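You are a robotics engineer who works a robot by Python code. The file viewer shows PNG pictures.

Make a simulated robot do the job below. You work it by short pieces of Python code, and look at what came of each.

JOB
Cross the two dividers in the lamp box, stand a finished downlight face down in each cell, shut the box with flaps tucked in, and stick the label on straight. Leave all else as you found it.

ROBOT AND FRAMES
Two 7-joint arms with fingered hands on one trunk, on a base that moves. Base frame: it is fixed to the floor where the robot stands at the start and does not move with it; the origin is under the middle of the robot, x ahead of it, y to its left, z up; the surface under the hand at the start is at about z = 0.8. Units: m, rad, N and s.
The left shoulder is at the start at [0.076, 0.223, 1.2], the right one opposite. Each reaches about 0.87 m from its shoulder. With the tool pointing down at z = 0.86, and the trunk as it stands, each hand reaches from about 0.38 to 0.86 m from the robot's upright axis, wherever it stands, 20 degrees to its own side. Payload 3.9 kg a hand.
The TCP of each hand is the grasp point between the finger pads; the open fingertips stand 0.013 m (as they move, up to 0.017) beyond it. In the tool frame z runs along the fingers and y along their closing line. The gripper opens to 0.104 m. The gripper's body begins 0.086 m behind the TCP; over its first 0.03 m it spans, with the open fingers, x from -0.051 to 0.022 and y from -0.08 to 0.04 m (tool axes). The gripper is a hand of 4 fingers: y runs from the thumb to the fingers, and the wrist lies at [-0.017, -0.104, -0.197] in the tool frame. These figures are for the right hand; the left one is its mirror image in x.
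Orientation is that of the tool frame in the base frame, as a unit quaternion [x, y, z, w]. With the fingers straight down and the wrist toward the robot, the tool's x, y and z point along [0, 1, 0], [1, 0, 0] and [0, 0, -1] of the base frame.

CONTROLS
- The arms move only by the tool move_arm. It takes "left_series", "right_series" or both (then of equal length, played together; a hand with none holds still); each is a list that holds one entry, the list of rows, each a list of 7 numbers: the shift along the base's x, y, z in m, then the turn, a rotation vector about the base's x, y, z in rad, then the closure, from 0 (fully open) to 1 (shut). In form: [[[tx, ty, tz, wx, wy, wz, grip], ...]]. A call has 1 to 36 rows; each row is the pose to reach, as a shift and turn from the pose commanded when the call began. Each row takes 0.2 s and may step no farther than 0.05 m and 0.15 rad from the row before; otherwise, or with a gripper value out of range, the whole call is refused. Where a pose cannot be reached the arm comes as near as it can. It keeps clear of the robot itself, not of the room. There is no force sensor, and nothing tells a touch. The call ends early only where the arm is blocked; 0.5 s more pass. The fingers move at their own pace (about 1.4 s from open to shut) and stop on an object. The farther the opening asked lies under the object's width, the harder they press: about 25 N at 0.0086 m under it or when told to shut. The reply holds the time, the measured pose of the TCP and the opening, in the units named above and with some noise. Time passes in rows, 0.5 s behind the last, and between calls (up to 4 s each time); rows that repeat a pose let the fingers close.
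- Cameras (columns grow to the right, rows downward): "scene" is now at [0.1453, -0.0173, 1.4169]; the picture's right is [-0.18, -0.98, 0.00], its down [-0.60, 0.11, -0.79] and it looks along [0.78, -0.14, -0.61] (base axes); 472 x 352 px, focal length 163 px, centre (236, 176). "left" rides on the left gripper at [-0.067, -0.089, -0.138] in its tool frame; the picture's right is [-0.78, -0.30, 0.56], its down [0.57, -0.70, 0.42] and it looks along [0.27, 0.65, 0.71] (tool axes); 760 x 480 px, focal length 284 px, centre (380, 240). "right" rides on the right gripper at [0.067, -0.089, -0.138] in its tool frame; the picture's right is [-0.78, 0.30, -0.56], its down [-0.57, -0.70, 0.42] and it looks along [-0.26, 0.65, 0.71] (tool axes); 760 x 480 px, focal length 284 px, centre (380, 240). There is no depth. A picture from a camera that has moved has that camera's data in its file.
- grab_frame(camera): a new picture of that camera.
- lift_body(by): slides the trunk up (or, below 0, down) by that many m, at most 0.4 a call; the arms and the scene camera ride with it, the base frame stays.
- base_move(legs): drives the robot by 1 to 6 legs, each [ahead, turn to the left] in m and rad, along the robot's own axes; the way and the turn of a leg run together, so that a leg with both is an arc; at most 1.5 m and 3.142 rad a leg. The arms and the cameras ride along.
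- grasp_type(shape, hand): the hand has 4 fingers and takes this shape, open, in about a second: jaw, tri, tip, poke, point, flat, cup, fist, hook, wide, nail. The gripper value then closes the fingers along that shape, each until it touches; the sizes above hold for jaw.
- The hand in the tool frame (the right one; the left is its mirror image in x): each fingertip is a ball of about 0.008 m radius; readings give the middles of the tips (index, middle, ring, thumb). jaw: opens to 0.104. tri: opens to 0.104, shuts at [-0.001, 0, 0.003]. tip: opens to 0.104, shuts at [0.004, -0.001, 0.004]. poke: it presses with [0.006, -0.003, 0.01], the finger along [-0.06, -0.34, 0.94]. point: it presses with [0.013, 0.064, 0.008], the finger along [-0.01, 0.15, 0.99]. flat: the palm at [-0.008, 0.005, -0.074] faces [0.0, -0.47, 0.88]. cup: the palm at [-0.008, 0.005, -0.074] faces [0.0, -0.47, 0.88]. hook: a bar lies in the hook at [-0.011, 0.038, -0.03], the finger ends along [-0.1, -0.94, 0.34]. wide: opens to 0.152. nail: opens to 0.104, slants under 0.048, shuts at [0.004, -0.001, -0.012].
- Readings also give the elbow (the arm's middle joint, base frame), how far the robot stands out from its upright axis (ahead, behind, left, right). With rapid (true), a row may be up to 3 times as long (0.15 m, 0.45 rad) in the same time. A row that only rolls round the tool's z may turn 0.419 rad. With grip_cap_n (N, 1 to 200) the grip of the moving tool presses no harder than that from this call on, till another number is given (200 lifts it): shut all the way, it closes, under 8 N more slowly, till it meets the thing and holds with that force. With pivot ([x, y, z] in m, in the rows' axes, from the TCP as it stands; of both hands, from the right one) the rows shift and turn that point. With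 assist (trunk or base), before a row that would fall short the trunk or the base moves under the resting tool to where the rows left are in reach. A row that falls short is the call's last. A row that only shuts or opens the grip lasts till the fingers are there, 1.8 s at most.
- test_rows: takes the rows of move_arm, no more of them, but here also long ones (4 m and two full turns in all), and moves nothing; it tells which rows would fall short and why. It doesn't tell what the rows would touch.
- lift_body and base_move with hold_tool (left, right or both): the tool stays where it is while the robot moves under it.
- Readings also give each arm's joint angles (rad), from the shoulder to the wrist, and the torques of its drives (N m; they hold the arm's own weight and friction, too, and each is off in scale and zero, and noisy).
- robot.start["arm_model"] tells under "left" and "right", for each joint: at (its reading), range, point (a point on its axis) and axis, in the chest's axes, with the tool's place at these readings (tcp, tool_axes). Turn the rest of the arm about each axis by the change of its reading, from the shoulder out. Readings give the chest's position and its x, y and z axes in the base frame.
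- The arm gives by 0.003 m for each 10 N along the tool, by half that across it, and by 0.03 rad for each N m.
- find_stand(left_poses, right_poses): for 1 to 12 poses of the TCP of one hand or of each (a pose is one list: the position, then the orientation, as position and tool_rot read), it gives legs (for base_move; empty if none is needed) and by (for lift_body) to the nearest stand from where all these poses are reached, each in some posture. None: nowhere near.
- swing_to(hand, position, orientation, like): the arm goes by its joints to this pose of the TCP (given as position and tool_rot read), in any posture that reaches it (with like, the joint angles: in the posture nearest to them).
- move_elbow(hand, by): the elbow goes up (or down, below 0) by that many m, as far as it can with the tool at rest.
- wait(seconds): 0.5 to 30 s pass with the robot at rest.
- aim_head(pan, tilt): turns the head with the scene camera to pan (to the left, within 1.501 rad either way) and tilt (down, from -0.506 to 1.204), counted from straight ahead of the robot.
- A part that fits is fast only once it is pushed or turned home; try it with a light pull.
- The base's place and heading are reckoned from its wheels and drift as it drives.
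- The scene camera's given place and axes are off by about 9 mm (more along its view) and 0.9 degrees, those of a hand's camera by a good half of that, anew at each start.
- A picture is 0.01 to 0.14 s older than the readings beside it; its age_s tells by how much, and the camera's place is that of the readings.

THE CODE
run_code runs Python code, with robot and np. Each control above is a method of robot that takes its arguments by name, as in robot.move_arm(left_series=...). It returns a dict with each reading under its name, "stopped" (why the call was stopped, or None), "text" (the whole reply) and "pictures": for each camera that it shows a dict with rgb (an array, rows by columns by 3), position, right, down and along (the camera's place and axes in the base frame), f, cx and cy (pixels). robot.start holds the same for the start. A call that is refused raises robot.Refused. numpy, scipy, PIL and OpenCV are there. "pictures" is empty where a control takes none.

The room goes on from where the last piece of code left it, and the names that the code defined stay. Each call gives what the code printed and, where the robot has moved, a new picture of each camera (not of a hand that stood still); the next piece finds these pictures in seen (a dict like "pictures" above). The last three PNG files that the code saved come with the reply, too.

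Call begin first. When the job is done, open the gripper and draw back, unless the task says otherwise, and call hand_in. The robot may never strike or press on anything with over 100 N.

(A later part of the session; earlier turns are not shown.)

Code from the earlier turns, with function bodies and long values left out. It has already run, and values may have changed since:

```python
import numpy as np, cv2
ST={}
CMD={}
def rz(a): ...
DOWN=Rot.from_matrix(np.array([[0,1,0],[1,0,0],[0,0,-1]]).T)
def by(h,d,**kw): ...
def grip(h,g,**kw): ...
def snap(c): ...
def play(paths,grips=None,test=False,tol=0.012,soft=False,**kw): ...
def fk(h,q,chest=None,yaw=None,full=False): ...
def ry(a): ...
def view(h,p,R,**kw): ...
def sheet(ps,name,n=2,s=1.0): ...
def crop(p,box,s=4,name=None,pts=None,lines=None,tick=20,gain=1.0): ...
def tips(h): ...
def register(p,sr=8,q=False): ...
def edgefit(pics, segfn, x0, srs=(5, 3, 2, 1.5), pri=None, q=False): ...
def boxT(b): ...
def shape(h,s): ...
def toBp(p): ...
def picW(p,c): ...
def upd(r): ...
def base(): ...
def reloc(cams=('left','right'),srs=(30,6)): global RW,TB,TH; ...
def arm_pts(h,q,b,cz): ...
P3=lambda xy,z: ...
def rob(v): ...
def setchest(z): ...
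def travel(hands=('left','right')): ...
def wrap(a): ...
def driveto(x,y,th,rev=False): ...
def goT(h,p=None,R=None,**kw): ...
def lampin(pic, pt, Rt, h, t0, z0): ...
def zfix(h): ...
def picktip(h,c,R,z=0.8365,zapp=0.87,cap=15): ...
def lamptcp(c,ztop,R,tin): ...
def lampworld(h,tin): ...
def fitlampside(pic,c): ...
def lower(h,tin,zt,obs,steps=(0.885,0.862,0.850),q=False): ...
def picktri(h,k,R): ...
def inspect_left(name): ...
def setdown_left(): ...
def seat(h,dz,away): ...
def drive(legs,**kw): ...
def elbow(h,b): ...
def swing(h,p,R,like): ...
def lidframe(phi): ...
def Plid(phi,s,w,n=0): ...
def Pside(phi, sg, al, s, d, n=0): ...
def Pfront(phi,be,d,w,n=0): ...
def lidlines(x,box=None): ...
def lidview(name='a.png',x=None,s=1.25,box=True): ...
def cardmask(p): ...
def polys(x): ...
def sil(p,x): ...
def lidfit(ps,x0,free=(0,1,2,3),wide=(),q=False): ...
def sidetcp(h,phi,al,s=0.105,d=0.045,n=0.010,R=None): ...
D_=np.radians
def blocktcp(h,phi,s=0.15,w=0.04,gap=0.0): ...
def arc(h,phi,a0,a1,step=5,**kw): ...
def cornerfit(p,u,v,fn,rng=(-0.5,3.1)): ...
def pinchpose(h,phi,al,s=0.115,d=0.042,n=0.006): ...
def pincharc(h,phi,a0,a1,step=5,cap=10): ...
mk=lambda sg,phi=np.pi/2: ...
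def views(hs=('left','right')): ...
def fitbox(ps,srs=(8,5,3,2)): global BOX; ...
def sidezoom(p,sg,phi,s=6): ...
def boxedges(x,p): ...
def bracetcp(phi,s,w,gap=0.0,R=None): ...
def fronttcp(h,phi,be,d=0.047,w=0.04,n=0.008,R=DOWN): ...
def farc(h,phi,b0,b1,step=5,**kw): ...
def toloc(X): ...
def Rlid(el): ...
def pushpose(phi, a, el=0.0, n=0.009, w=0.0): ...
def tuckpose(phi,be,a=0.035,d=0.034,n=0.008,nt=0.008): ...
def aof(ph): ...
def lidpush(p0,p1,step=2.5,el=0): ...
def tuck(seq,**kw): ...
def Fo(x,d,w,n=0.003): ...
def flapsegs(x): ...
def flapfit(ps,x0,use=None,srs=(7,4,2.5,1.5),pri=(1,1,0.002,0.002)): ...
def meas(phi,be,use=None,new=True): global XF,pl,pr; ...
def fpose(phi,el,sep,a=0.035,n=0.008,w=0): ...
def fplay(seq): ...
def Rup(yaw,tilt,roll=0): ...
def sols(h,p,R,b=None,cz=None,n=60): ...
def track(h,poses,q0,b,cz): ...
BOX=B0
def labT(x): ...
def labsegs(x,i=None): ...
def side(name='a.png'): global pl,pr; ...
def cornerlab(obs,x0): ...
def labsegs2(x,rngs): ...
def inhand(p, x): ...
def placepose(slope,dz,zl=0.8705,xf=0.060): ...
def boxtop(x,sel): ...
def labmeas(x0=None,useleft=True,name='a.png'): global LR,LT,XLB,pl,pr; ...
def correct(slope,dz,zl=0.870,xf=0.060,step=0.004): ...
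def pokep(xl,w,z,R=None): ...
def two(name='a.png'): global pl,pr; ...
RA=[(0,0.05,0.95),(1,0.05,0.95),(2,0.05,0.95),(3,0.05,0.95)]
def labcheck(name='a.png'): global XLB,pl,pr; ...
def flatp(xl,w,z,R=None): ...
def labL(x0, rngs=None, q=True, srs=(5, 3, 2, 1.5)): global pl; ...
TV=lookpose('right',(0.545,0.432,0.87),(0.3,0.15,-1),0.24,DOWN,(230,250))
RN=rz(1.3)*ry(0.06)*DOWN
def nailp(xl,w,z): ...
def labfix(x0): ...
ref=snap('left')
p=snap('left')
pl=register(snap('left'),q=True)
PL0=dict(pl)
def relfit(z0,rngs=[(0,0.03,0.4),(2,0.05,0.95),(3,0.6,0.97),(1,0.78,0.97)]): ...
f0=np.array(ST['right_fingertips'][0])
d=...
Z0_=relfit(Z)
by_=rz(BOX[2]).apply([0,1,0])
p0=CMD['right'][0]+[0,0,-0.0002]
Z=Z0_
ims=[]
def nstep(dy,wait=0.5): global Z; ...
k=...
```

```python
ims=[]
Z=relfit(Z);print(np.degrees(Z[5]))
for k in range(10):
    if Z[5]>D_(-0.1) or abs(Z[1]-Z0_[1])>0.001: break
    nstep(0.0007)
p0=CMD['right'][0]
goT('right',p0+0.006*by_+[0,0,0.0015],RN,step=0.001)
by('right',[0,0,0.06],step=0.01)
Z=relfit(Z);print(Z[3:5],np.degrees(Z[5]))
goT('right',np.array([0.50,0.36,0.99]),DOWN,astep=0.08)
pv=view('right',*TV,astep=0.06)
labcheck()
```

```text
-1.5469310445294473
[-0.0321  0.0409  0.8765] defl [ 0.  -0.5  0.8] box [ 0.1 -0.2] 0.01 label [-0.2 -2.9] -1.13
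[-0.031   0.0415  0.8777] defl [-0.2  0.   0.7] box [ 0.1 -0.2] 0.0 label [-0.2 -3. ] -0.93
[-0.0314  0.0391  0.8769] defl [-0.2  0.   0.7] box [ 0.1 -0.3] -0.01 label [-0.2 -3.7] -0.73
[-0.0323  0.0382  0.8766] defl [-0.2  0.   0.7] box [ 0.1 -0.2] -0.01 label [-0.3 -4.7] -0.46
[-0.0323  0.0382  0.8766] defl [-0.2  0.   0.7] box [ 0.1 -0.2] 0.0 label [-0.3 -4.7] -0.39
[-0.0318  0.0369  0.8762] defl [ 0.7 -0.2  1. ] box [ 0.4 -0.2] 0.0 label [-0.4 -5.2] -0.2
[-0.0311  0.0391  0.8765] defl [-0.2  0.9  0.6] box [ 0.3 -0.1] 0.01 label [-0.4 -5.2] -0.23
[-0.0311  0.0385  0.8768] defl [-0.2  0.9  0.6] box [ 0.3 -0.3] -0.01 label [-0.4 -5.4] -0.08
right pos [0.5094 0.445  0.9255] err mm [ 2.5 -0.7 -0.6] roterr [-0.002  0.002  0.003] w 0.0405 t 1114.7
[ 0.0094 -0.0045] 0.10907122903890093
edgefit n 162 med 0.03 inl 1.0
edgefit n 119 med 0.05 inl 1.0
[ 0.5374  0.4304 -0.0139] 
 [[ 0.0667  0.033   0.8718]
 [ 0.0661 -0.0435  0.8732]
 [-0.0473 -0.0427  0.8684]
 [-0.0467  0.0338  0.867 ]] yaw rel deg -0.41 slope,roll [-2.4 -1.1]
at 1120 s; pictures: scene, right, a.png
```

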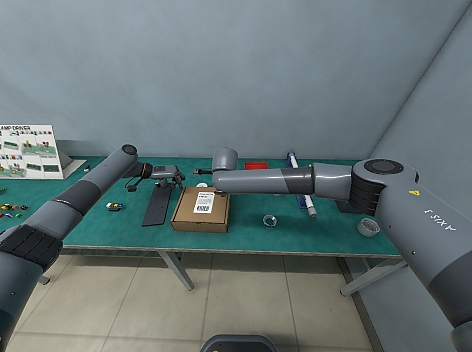

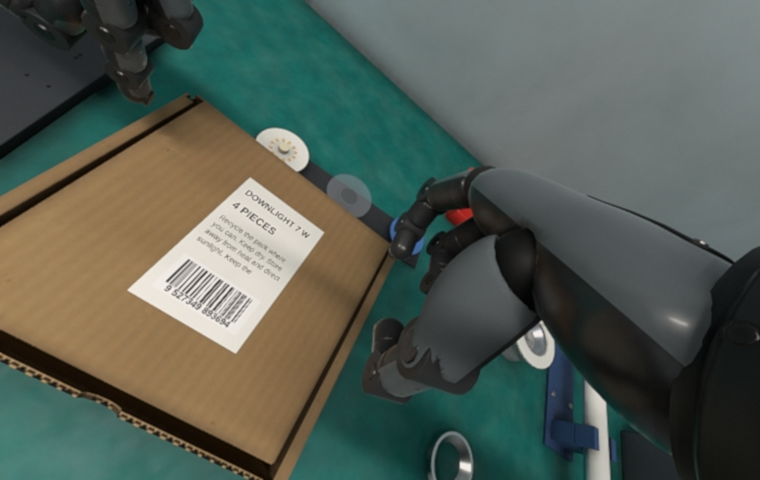

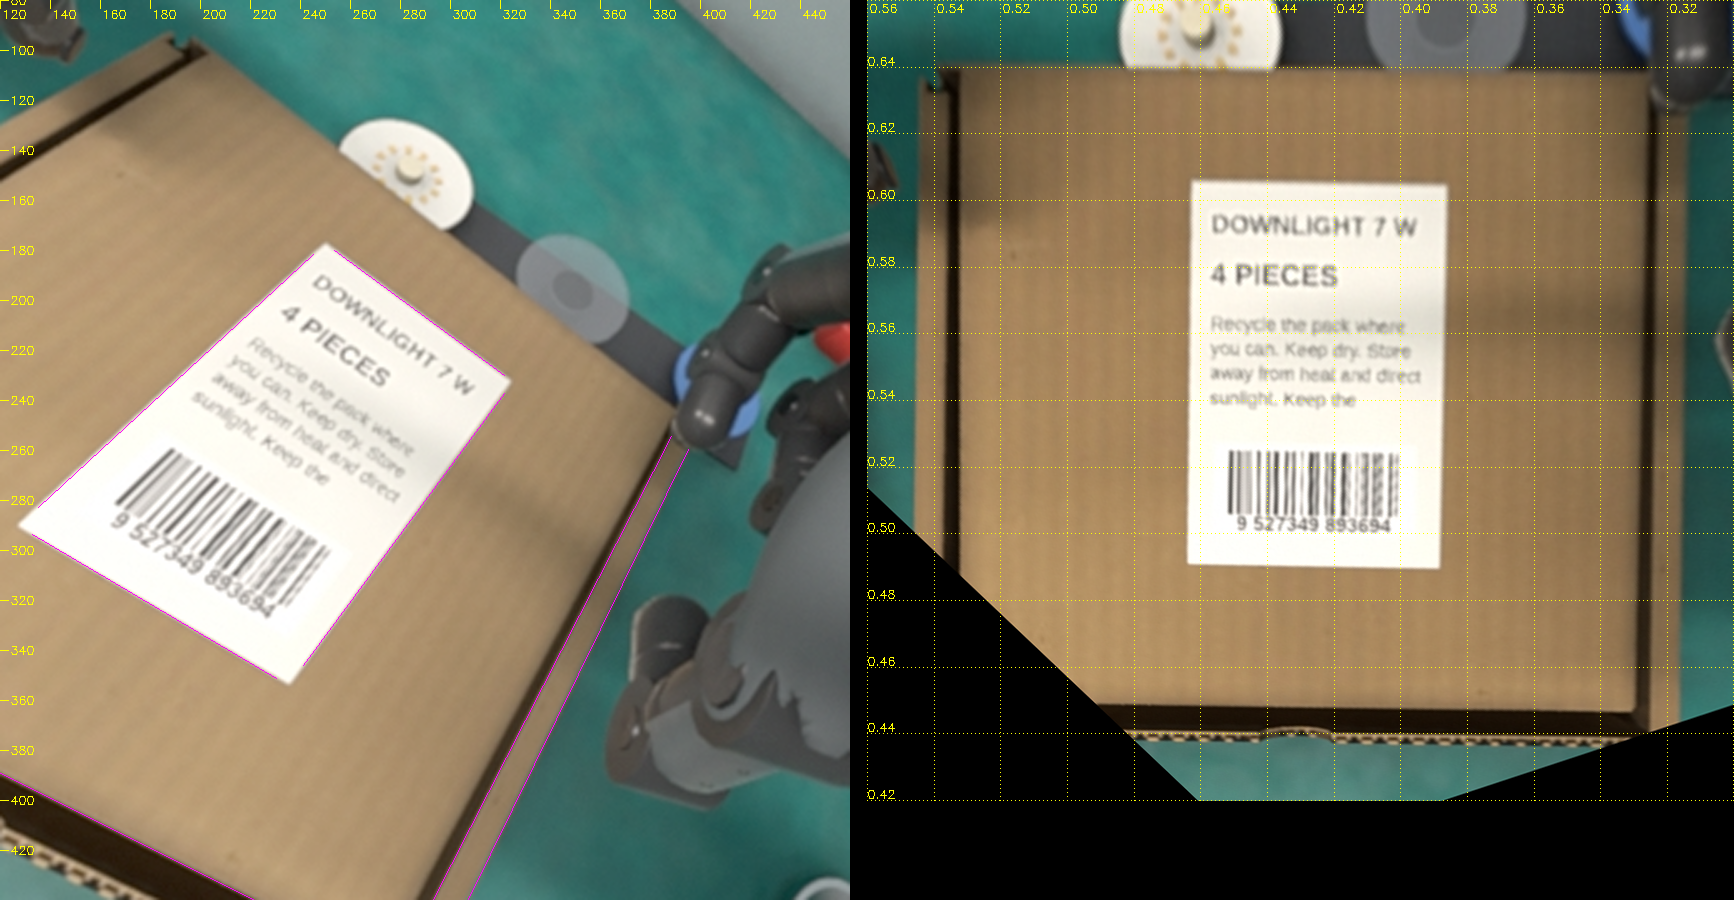

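```python
BOX[:3]=[0.5374,0.4304,-0.0139]
shape('right','jaw');grip('right',1.0,grip_cap_n=25);upd(robot.wait(seconds=0.5));print(ST['right_fingertips'])
RPR=rz(0.35)*ry(0.1)*DOWN
def lidz(xl): return 0.870+0.038*(xl-0.006)
def pressp(xl,w,dz): return boxT(BOX)(np.array([xl,w,lidz(xl)+0.008+dz]))-RPR.apply([-0.001,0.003,0.004])
goT('right',pressp(0.01,-0.005,0.05),RPR,astep=0.06)
goT('right',pressp(0.01,-0.005,0.005),RPR,step=0.006)
def force(t0):
    q=np.array(ST['right_joint angles']);pp,Rt,pts,axs=fk('right',q,None,None,True);J=np.cross(axs,pp-pts)
    return np.linalg.lstsq(J,np.array(ST['right_joint torques'])-t0,rcond=None)[0].round(1)
t0=np.array(ST['right_joint torques'])
for dz in(0.002,0,-0.002,-0.004,-0.006,-0.008):
    play({'right':[(pressp(0.01,-0.005,dz),RPR)]*2},tol=0.02)
    F=force(t0);print(dz,((ST['right_position']-CMD['right'][0])*1000).round(1),'F',F,ST['right_fingertips'][:2])
    if abs(F[2])>11: break
upd(robot.wait(seconds=1.0))
crop(snap('left'),(380,100,740,360),3.5,'a.png',gain=1.2)
```

```text
right pos [0.5508 0.3355 0.9482] err mm [ 2.7 -0.8  0.1] roterr [ 0.001 -0.004  0.003] w 0.0 t 1125.2
[[0.0068, 0.0041, 0.0038], [-0.0113, 0.0036, 0.0033], [-0.0302, 0.0037, 0.001], [-0.0006, -0.0029, 0.0009]]
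0.002 [ 1.6 -2.4  1.5] F [ 1.2  1.2 -2.4] [[0.0068, 0.0041, 0.0038], [-0.0113, 0.0036, 0.0033]]
0 [ 2.3 -2.  -0.1] F [ 1.1  2.  -4.5] [[0.0068, 0.0041, 0.0038], [-0.0113, 0.0036, 0.0033]]
-0.002 [ 2.5 -1.9  1.7] F [ 2.8  3.1 -7.9] [[0.0075, 0.0029, 0.0034], [-0.0113, 0.0036, 0.0033]]
-0.004 [ 2.5 -1.9  3.6] F [  2.2   4.2 -12. ] [[0.0075, 0.0029, 0.0034], [-0.0113, 0.0036, 0.0033]]
at 1133 s; pictures: scene, right, a.png
```

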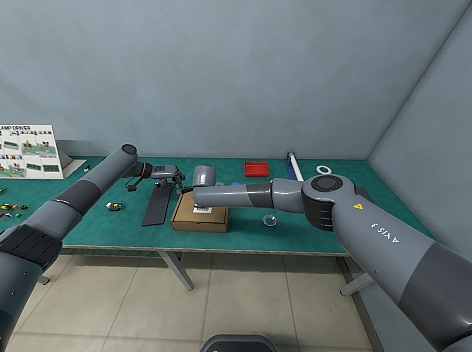

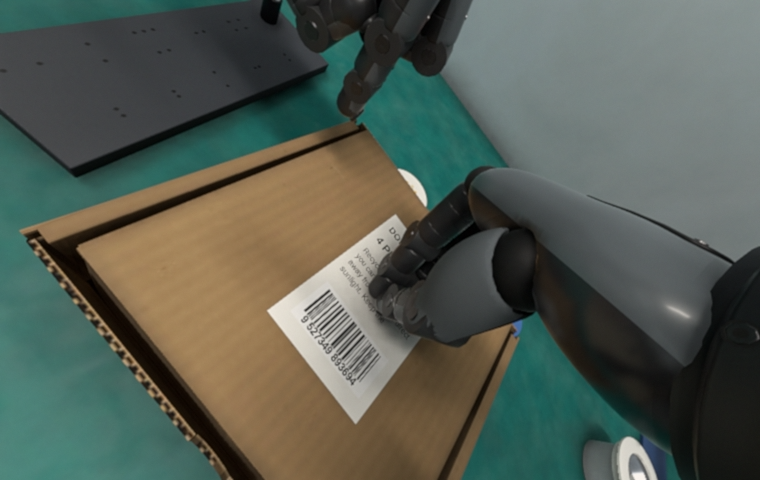

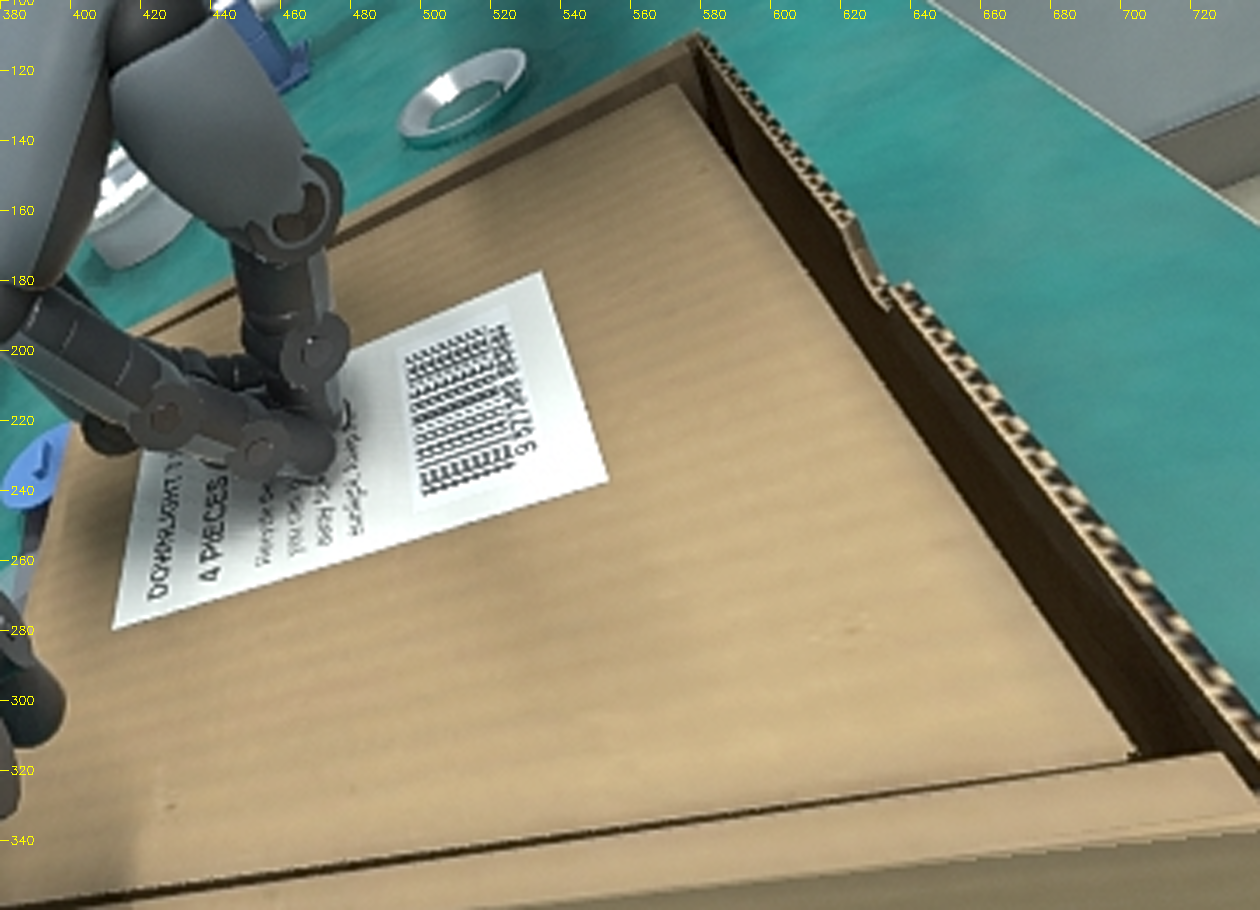

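```python
def press(xl,w,dz=-0.0038):
    goT('right',pressp(xl,w,0.010),RPR,step=0.015)
    play({'right':[(pressp(xl,w,z),RPR) for z in(0.006,0.003,0.001,-0.001,-0.0025,dz,dz,dz,dz)]},tol=0.02)
    print(xl,w,'F',force(t0))
    play({'right':[(pressp(xl,w,z),RPR) for z in(-0.001,0.002,0.006,0.010)]},tol=0.02)
play({'right':[(pressp(0.01,-0.005,z),RPR) for z in(-0.001,0.002,0.006,0.010)]},tol=0.02)
for xl,w in[(0.053,-0.005),(0.053,0.018),(0.053,-0.027),(0.03,-0.027),(0.03,0.018),(0.008,0.018),(0.008,-0.027),(-0.015,-0.027),(-0.015,0.018),(-0.035,0.018),(-0.035,-0.005),(-0.035,-0.027)]:
    press(xl,w)
by('right',[0,0,0.05])
pv=view('right',*TV,astep=0.06)
labcheck()
```

```text
0.053 -0.005 F [ 1.5  1.3 -8.8]
0.053 0.018 F [  5.5   1.6 -10.4]
0.053 -0.027 F [ 4.8  2.3 -7.8]
0.03 -0.027 F [ 4.   2.8 -9.7]
0.03 0.018 F [  7.    4.4 -11. ]
0.008 0.018 F [  5.7   2.7 -14.1]
0.008 -0.027 F [ 4.7  2.8 -8.6]
-0.015 -0.027 F [ 2.7  1.7 -9.2]
-0.015 0.018 F [  5.8   5.  -13. ]
-0.035 0.018 F [  5.    5.  -12.6]
-0.035 -0.005 F [  4.2   4.3 -12.5]
-0.035 -0.027 F [ -0.2   1.  -10. ]
right pos [0.5015 0.4043 0.9406] err mm [ 2.2  0.3 -0.1] roterr [-0.004  0.001 -0.003] w 0.0 t 1184.4
edgefit n 150 med 0.02 inl 0.95
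edgefit n 119 med 0.03 inl 1.0
[ 0.5371  0.4305 -0.015 ] 
 [[ 0.0668  0.033   0.872 ]
 [ 0.0662 -0.0435  0.8732]
 [-0.0472 -0.0427  0.8682]
 [-0.0466  0.0338  0.8669]] yaw rel deg -0.39 slope,roll [-2.6 -1. ]
at 1187 s; pictures: scene, right, a.png
```

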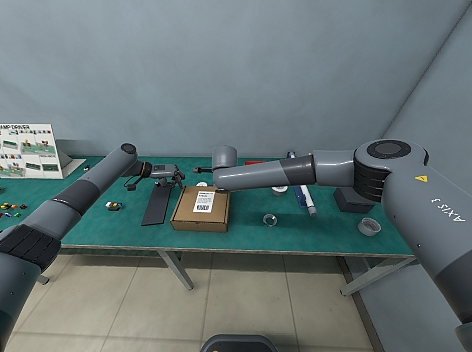

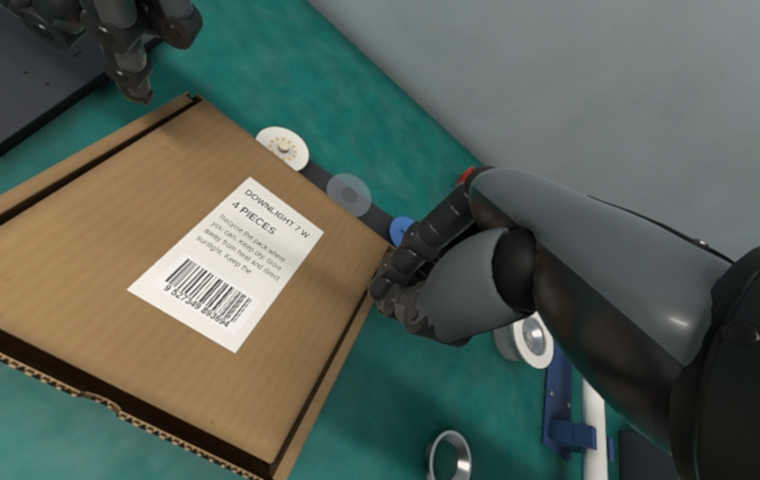

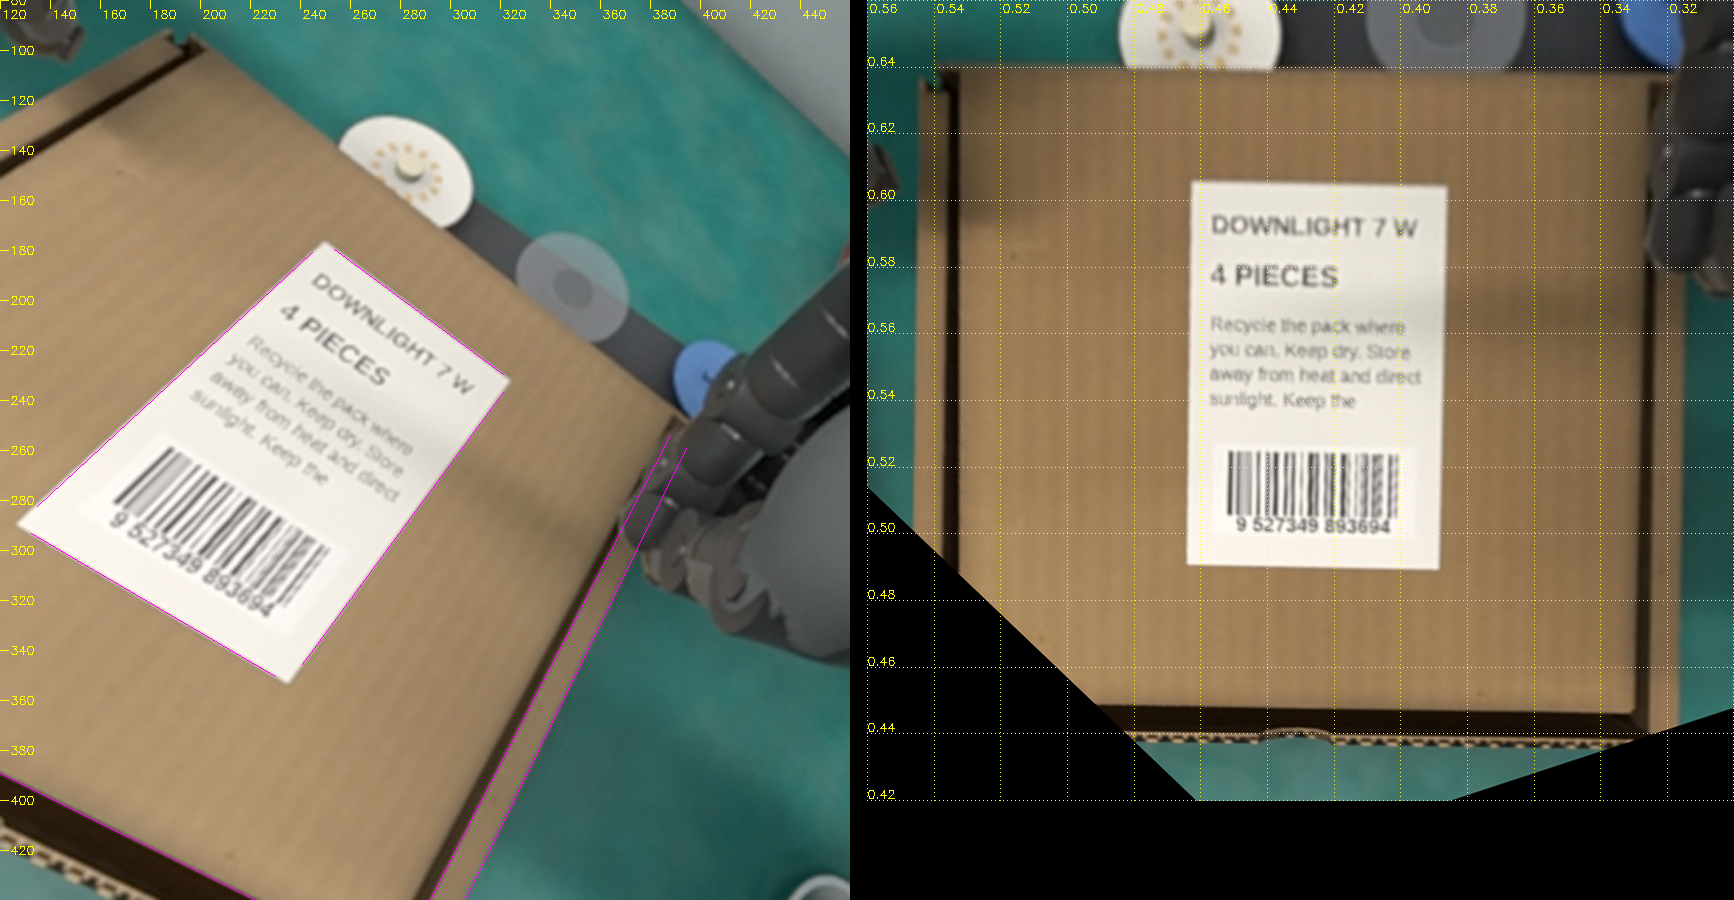

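```python
pl=register(snap('left'),q=True);PL0=dict(pl)
goT('right',np.array([0.48,0.38,0.98]),DOWN,astep=0.06)
shape('right','nail');grip('right',0.62,grip_cap_n=10);upd(robot.wait(seconds=1.0))
goT('right',nailp(-0.033,0.045,0.94),RN,astep=0.08)
goT('right',nailp(-0.033,0.045,0.884),RN,step=0.008)
upd(robot.wait(seconds=0.5))
f0=np.array(ST['right_fingertips'][0]);p0=CMD['right'][0]+[0,0,-0.003]
goT('right',p0,RN,step=0.002)
for k in range(1,14):
    play({'right':[(p0+[0,0,-0.0006*k],RN)]*2})
    d=np.array(ST['right_fingertips'][0])-f0
    if np.linalg.norm(d)>0.0003: break
print(k,(d*1000).round(1),[toloc(t) for t in tips('right')[[0,3]]],CMD['right'][0])
Z=relfit(np.r_[BOX[:3],0.0094,-0.0045,0]);Z0_=Z=relfit(Z);print(np.degrees(Z[5]));ims=[]
goT('right',CMD['right'][0]+[0,0,-0.0002],RN)
for k in range(12):
    nstep(0.0012)
    if abs(Z[5]-Z0_[5])>D_(0.45) or abs(Z[4]-Z0_[4])>0.001 or abs(Z[1]-Z0_[1])>0.0008: break
sheet(ims[-8:],'b.png',4)
```

```text
right pos [0.483  0.378  0.9803] err mm [ 3.  -2.   0.3] roterr [-0.001 -0.002  0.003] w 0.04 t 1190.2
13 [-1.5 -0.8  0.7] [array([-0.0297,  0.0453,  0.8743]), array([-0.0351, -0.0093,  0.8788])] [0.5073 0.448  0.8636]
-0.024235217433484887
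[-0.0305  0.0466  0.8746] defl [-0.2  0.8  0.3] box [ 0.2 -0.2] -0.0 label [-0.   0.2] -0.11
[-0.0302  0.0437  0.876 ] defl [-0.2  0.8  0.3] box [ 0.2 -0.1] 0.01 label [-0.   0.1] -0.04
[-0.0309  0.0431  0.876 ] defl [-0.2  0.8  0.3] box [ 0.2 -0.1] 0.01 label [-0.  0.] -0.01
[-0.0301  0.0428  0.8759] defl [-0.2  0.8  0.3] box [ 0.2 -0.2] 0.01 label [-0.1  0.2] -0.21
[-0.0312  0.0424  0.8776] defl [ 0.  -0.2 -0.8] box [ 0.1 -0.1] 0.02 label [-0.   0.1] -0.11
[-0.0304  0.0386  0.8761] defl [-0.6 -0.1 -0.1] box [ 0.1 -0. ] 0.01 label [-0.  0.] -0.04
[-0.0316  0.038   0.8767] defl [-0.6 -0.1 -0.1] box [ 0.1 -0.2] 0.01 label [-0. -0.] 0.02
[-0.0307  0.037   0.8758] defl [-0.6 -0.1 -0.1] box [ 0.1 -0.4] 0.0 label [-0. -0.] 0.08
[-0.0303  0.0376  0.8753] defl [-0.9  0.2  1.1] box [ 0.1 -0.5] 0.01 label [-0. -0.] 0.11
[-0.0298  0.0395  0.8754] defl [-0.7  0.3  0.4] box [ 0.1 -0.8] 0.0 label [-0.  0.] 0.06
at 1218 s; pictures: scene, right, b.png
```

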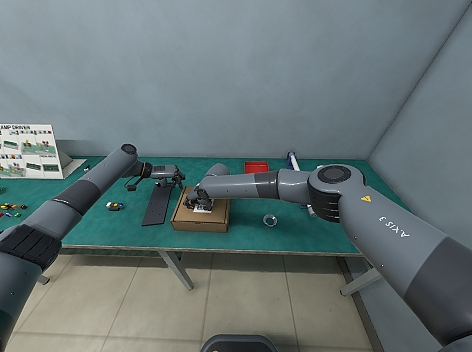

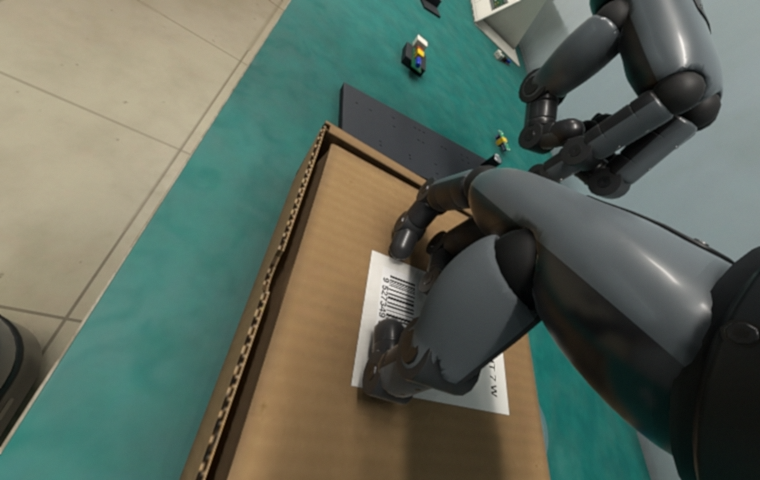

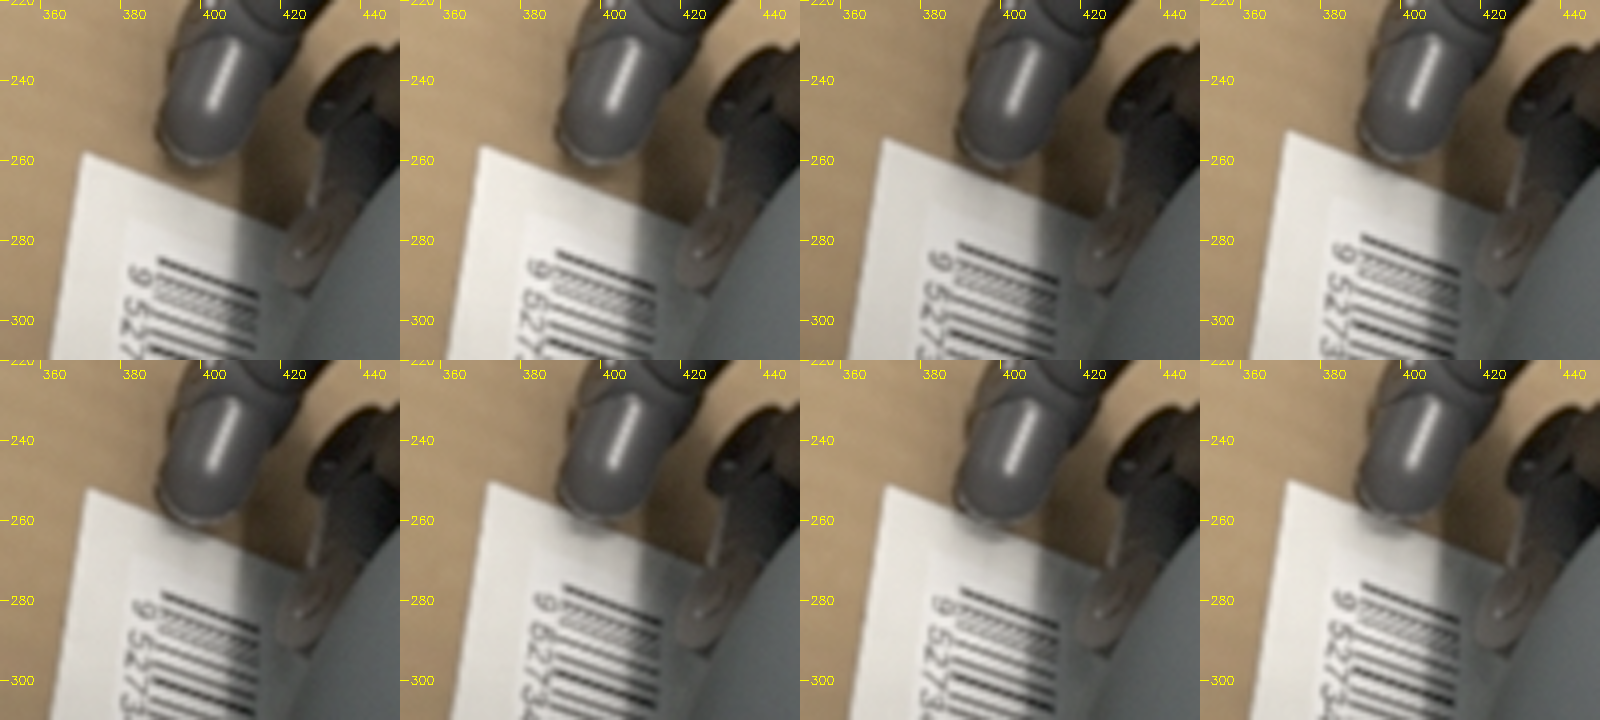

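```python
Z=relfit(Z);print((Z-Z0_)[[1,4]]*1000,np.degrees(Z[5]))
p0=CMD['right'][0]
goT('right',p0+0.010*by_+[0,0,0.001],RN,step=0.002)
Z=relfit(Z);print((Z-Z0_)[[1,4]]*1000,np.degrees(Z[5]))
by('right',[0,0,0.06],step=0.01)
goT('right',np.array([0.50,0.36,0.99]),DOWN,astep=0.08)
shape('right','jaw');grip('right',1.0,grip_cap_n=25)
pv=view('right',*TV,astep=0.06)
labcheck()
```

```text
[-0.8406 -0.0003] 0.08045919707287064
[ 0.5228 -0.3317] 0.1815698815842454
right pos [0.5089 0.4469 0.9234] err mm [ 1.7  0.9 -1. ] roterr [ 0.001 -0.002  0.001] w 0.0397 t 1220.9
right pos [0.5018 0.3598 0.9906] err mm [ 1.8 -0.2  0.6] roterr [-0.002 -0.003  0.   ] w 0.0001 t 1230.4
edgefit n 144 med 0.02 inl 0.97
edgefit n 118 med 0.03 inl 1.0
[ 0.5368  0.4303 -0.0155] 
 [[ 0.0664  0.0328  0.8721]
 [ 0.0663 -0.0437  0.8732]
 [-0.0471 -0.0435  0.868 ]
 [-0.0469  0.0329  0.8669]] yaw rel deg -0.06 slope,roll [-2.6 -0.8]
at 1232 s; pictures: scene, right, a.png
```

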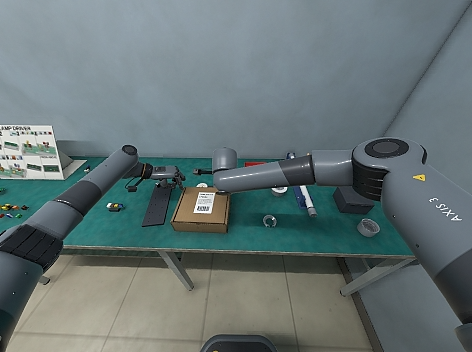

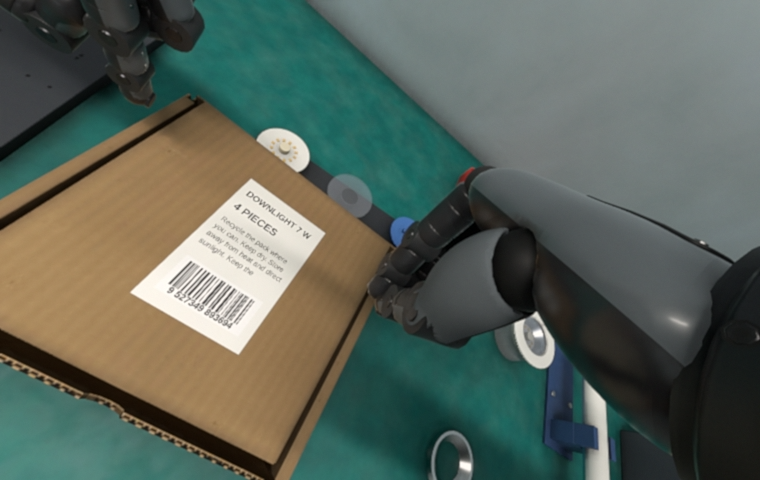

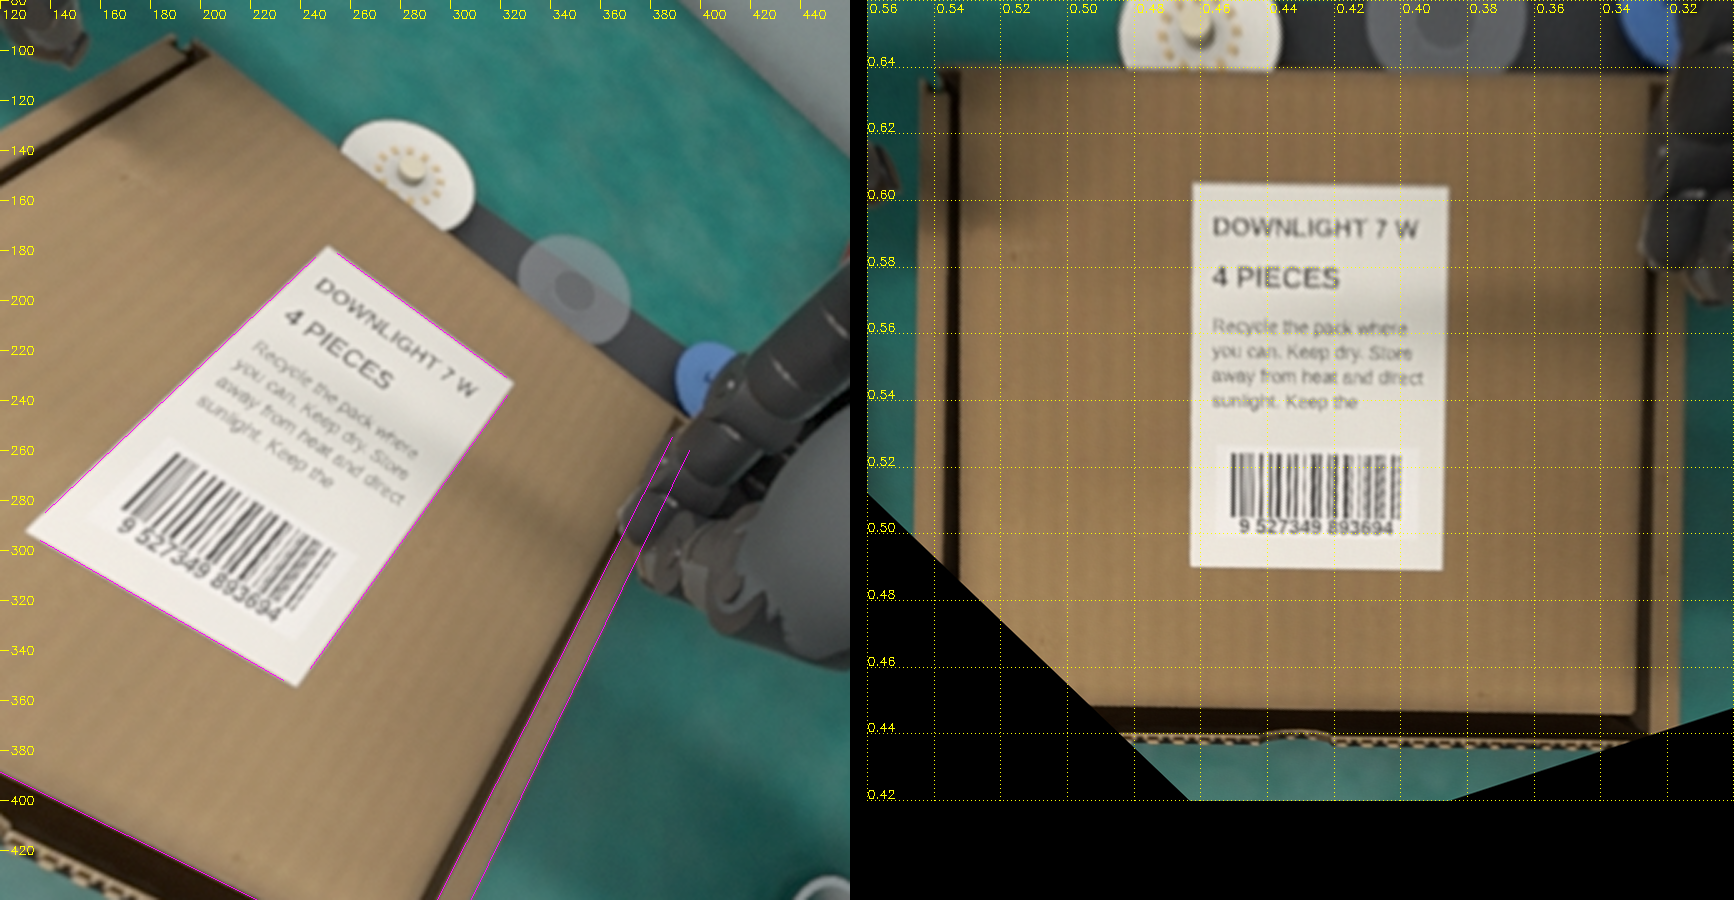

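```python
BOX[:3]=[0.5368,0.4303,-0.0155]
goT('right',pressp(0.01,-0.005,0.05),RPR,astep=0.06)
goT('right',pressp(0.01,-0.005,0.010),RPR,step=0.008)
t0=np.array(ST['right_joint torques'])
for xl,w in[(0.01,-0.005),(0.052,0.016),(0.052,-0.026),(0.01,-0.026),(0.01,0.016),(-0.033,0.016),(-0.033,-0.026),(0.01,-0.005)]:
    press(xl,w,-0.0048)
by('right',[0,0,0.05])
pv=view('right',*TV,astep=0.06)
labcheck()
```

```text
0.01 -0.005 F [-1.8 -1.2 -5.4]
0.052 0.016 F [ 0.2 -0.6 -7.3]
0.052 -0.026 F [ 0.5  0.4 -5.7]
0.01 -0.026 F [-0.5  0.1 -5.7]
0.01 0.016 F [ 0.1 -1.2 -6.9]
-0.033 0.016 F [-2.  -1.3 -8.2]
-0.033 -0.026 F [-1.1 -1.1 -6.3]
0.01 -0.005 F [-1.  -1.7 -7.1]
right pos [0.5476 0.4253 0.9438] err mm [3.6 0.1 1.4] roterr [-0.003 -0.002 -0.003] w 0.0001 t 1269.3
edgefit n 147 med 0.03 inl 0.97
edgefit n 119 med 0.04 inl 1.0
[ 0.5373  0.4308 -0.0155] 
 [[ 0.0666  0.0329  0.8722]
 [ 0.0664 -0.0435  0.8734]
 [-0.047  -0.0433  0.8684]
 [-0.0468  0.0331  0.8672]] yaw rel deg -0.1 slope,roll [-2.5 -0.9]
at 1272 s; pictures: scene, a.png
```

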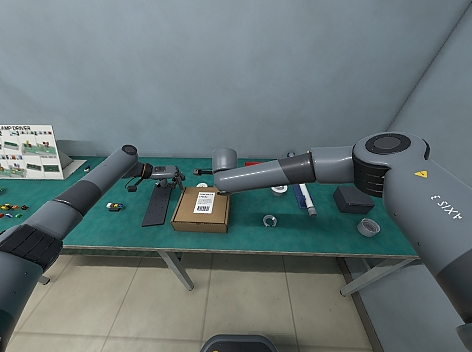

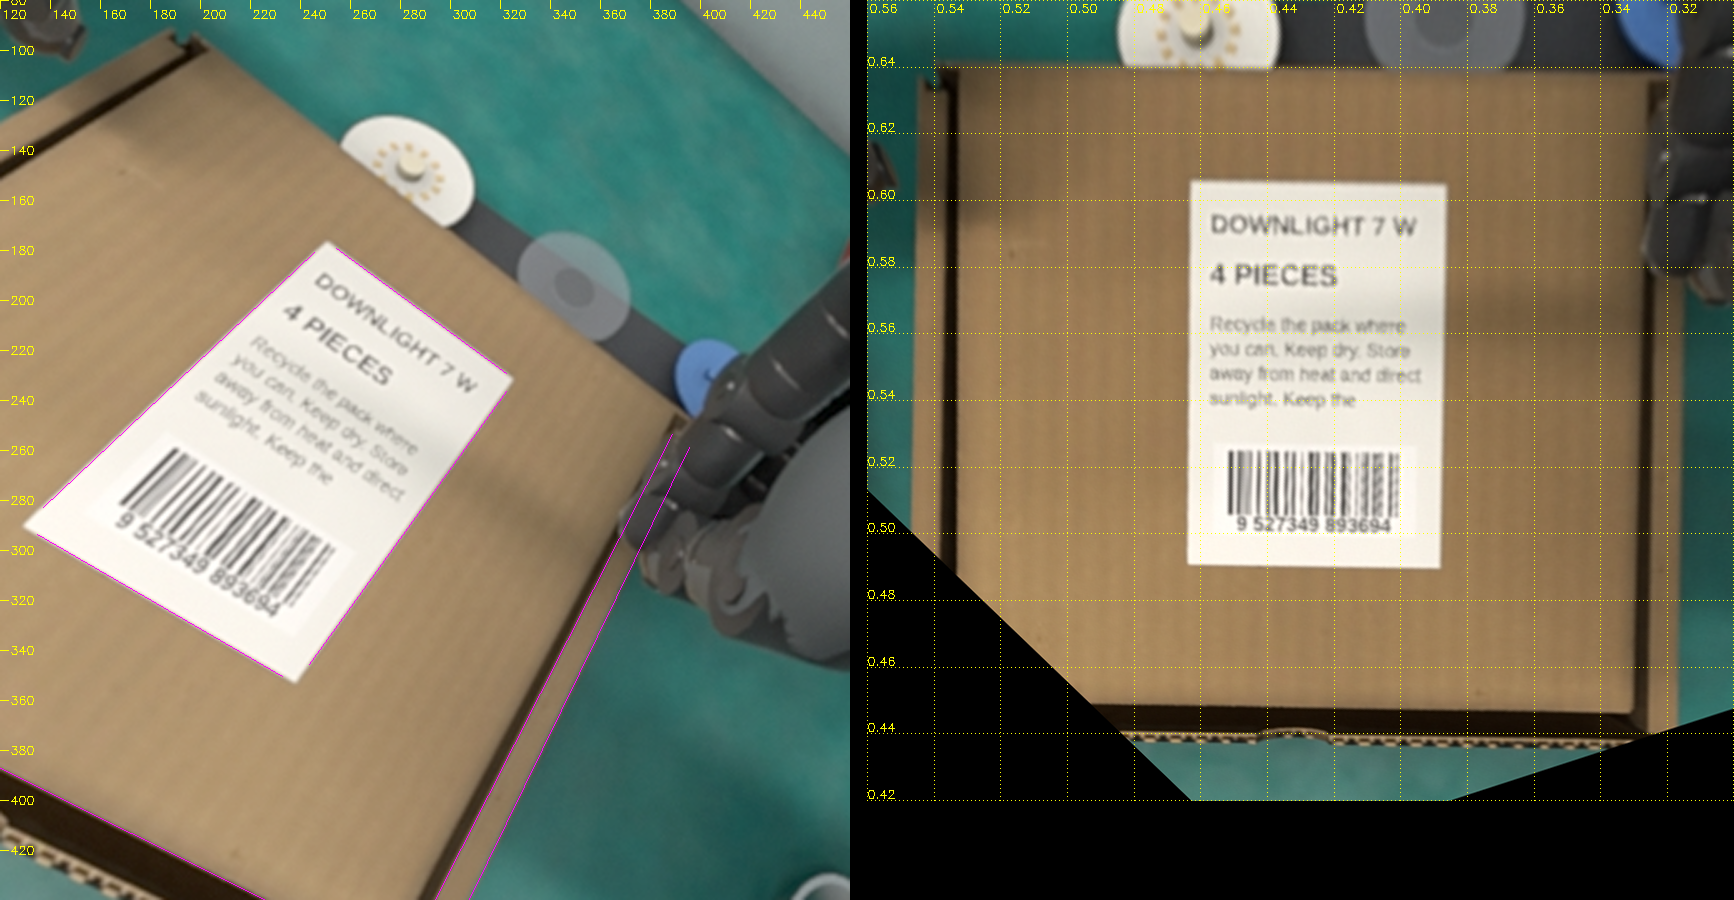

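```python
goT('right',pressp(0.01,-0.005,0.05),RPR,astep=0.06)
goT('right',pressp(0.01,-0.005,0.010),RPR,step=0.008)
t0=np.array(ST['right_joint torques'])
for xl in(0.05,0.03,-0.012,-0.032,0.01):
    goT('right',pressp(xl,-0.005,0.010),RPR,step=0.015)
    play({'right':[(pressp(xl,-0.005,z),RPR) for z in(0.006,0.003,0.001,-0.001,-0.003,-0.005,-0.0065,-0.008,-0.0085)]},tol=0.02)
    upd(robot.wait(seconds=1.5));print(xl,force(t0))
    play({'right':[(pressp(xl,-0.005,z),RPR) for z in(-0.006,-0.0035,-0.001,0.002,0.006,0.010)]},tol=0.02)
by('right',[0,0,0.05])
pv=view('right',*TV,astep=0.06)
labcheck()
```

```text
0.05 [  1.6   1.1 -13.8]
0.03 [  1.2   0.9 -14. ]
-0.012 [  1.    3.7 -13.5]
-0.032 [  0.9   2.1 -16.2]
0.01 [  2.8   1.5 -15.4]
right pos [0.5439 0.4245 0.941 ] err mm [-0.1 -0.6 -1.4] roterr [ 0.001 -0.004 -0.003] w 0.0001 t 1306.0
edgefit n 152 med 0.03 inl 0.95
edgefit n 119 med 0.04 inl 1.0
[ 0.5372  0.4303 -0.0134] 
 [[ 0.0666  0.0328  0.8721]
 [ 0.0664 -0.0437  0.8733]
 [-0.047  -0.0434  0.8684]
 [-0.0468  0.0331  0.8672]] yaw rel deg -0.12 slope,roll [-2.5 -0.9]
at 1308 s; pictures: scene, a.png
```

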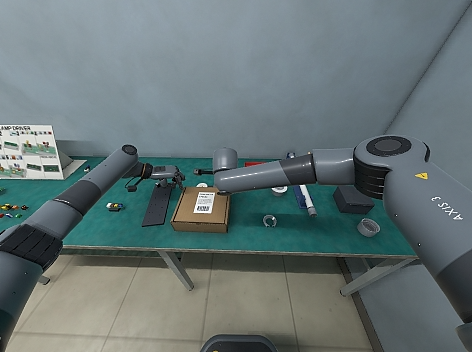

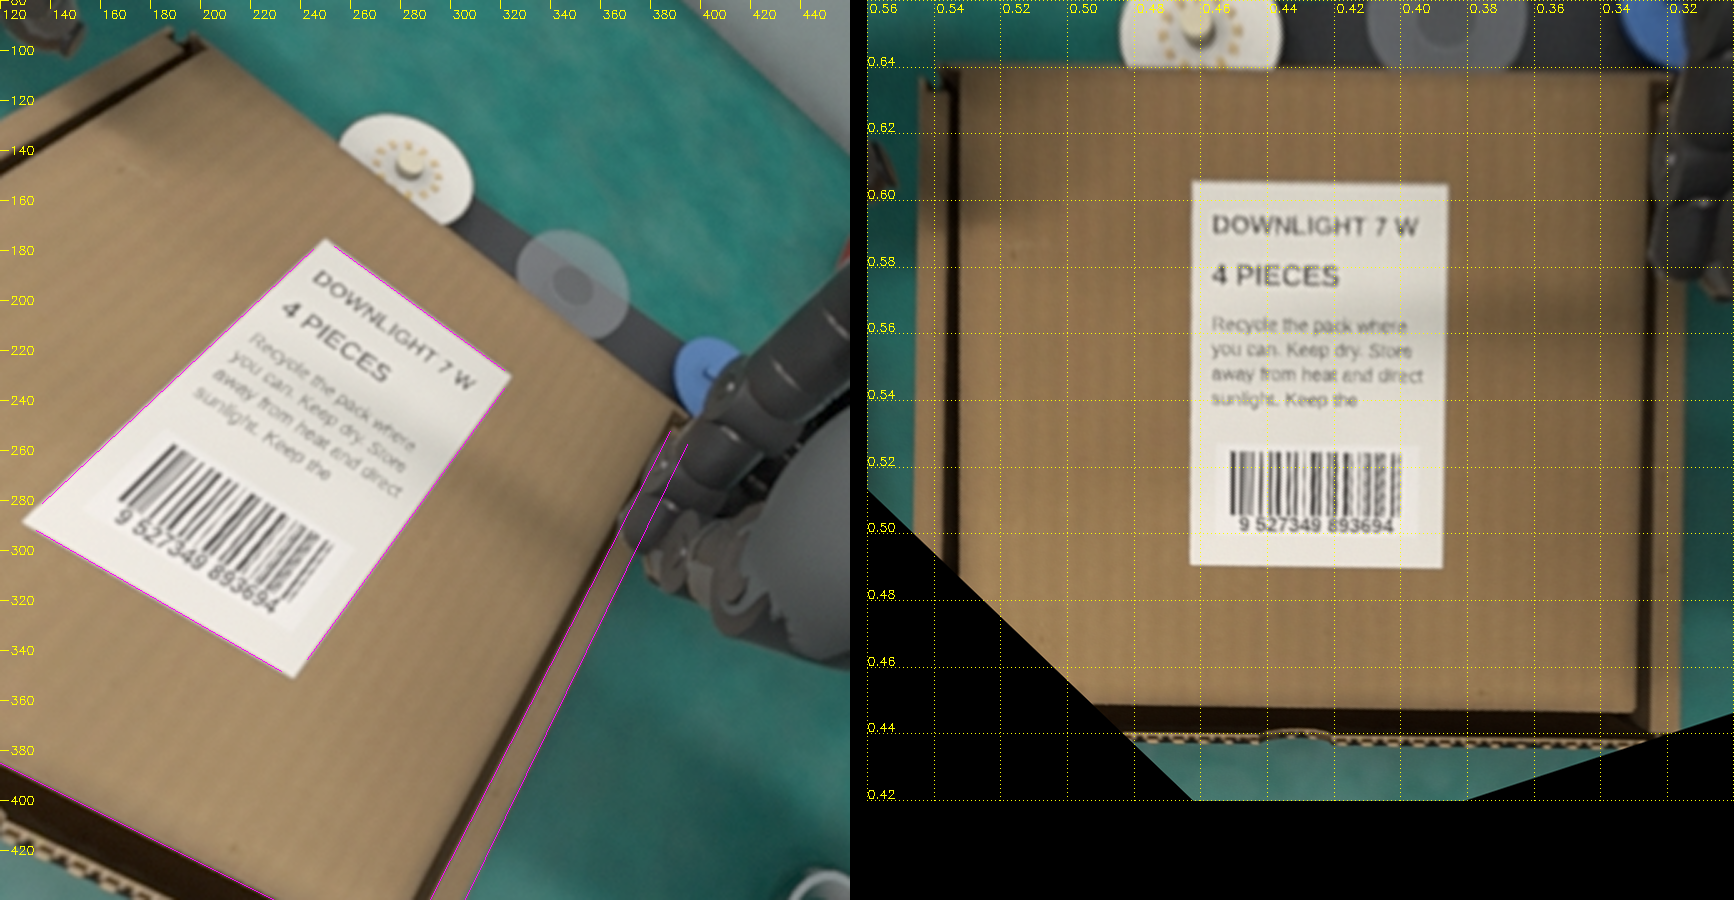

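```python
BOX[:3]=[0.5372,0.4303,-0.0134]
bx=rz(BOX[2]).apply([1,0,0])
goT('right',pressp(0.088,0.0,0.05),RPR,astep=0.06)
goT('right',pressp(0.088,0.0,0.008),RPR,step=0.008)
t0=np.array(ST['right_joint torques']);ref=snap('left')
play({'right':[(pressp(0.088,0.0,z),RPR) for z in(0.004,0.001,-0.001,-0.003,-0.005,-0.006,-0.006)]},tol=0.02);print(force(t0))
p0=CMD['right'][0].copy()
play({'right':[(p0-bx*a,RPR) for a in(0.0015,0.003,0.0045,0.006,0.0075,0.009,0.009)]},tol=0.02);print(force(t0),(ST['right_position']-p0)*1000)
p=snap('left')
d=np.abs(p['rgb'].astype(int)-ref['rgb'].astype(int)).clip(0,60)*4
sheet([crop(p,(380,100,760,420),2.4,gain=1.2),crop({'rgb':d.astype(np.uint8)},(380,100,760,420),2.4)],'a.png')
```

```text
right hand would fall short: row 4, 5, 6 (row 4: the arm is stretched; short by 0.005 m and 0.0 rad; the last pose is in reach with the trunk moved by -0.05 m; with assist the robot looks for a place from which the rows are in reach)
Traceback (most recent call last):
  File "code191", line 4, in <module>
    goT('right',pressp(0.088,0.0,0.008),RPR,step=0.008)
    ~~~^^^^^^^^^^^^^^^^^^^^^^^^^^^^^^^^^^^^^^^^^^^^^^^^
  File "code58", line 6, in goT
    print(t); raise Short()
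              ^^^^^^^^^^^^^
Short
at 1310 s; pictures: scene, right
```

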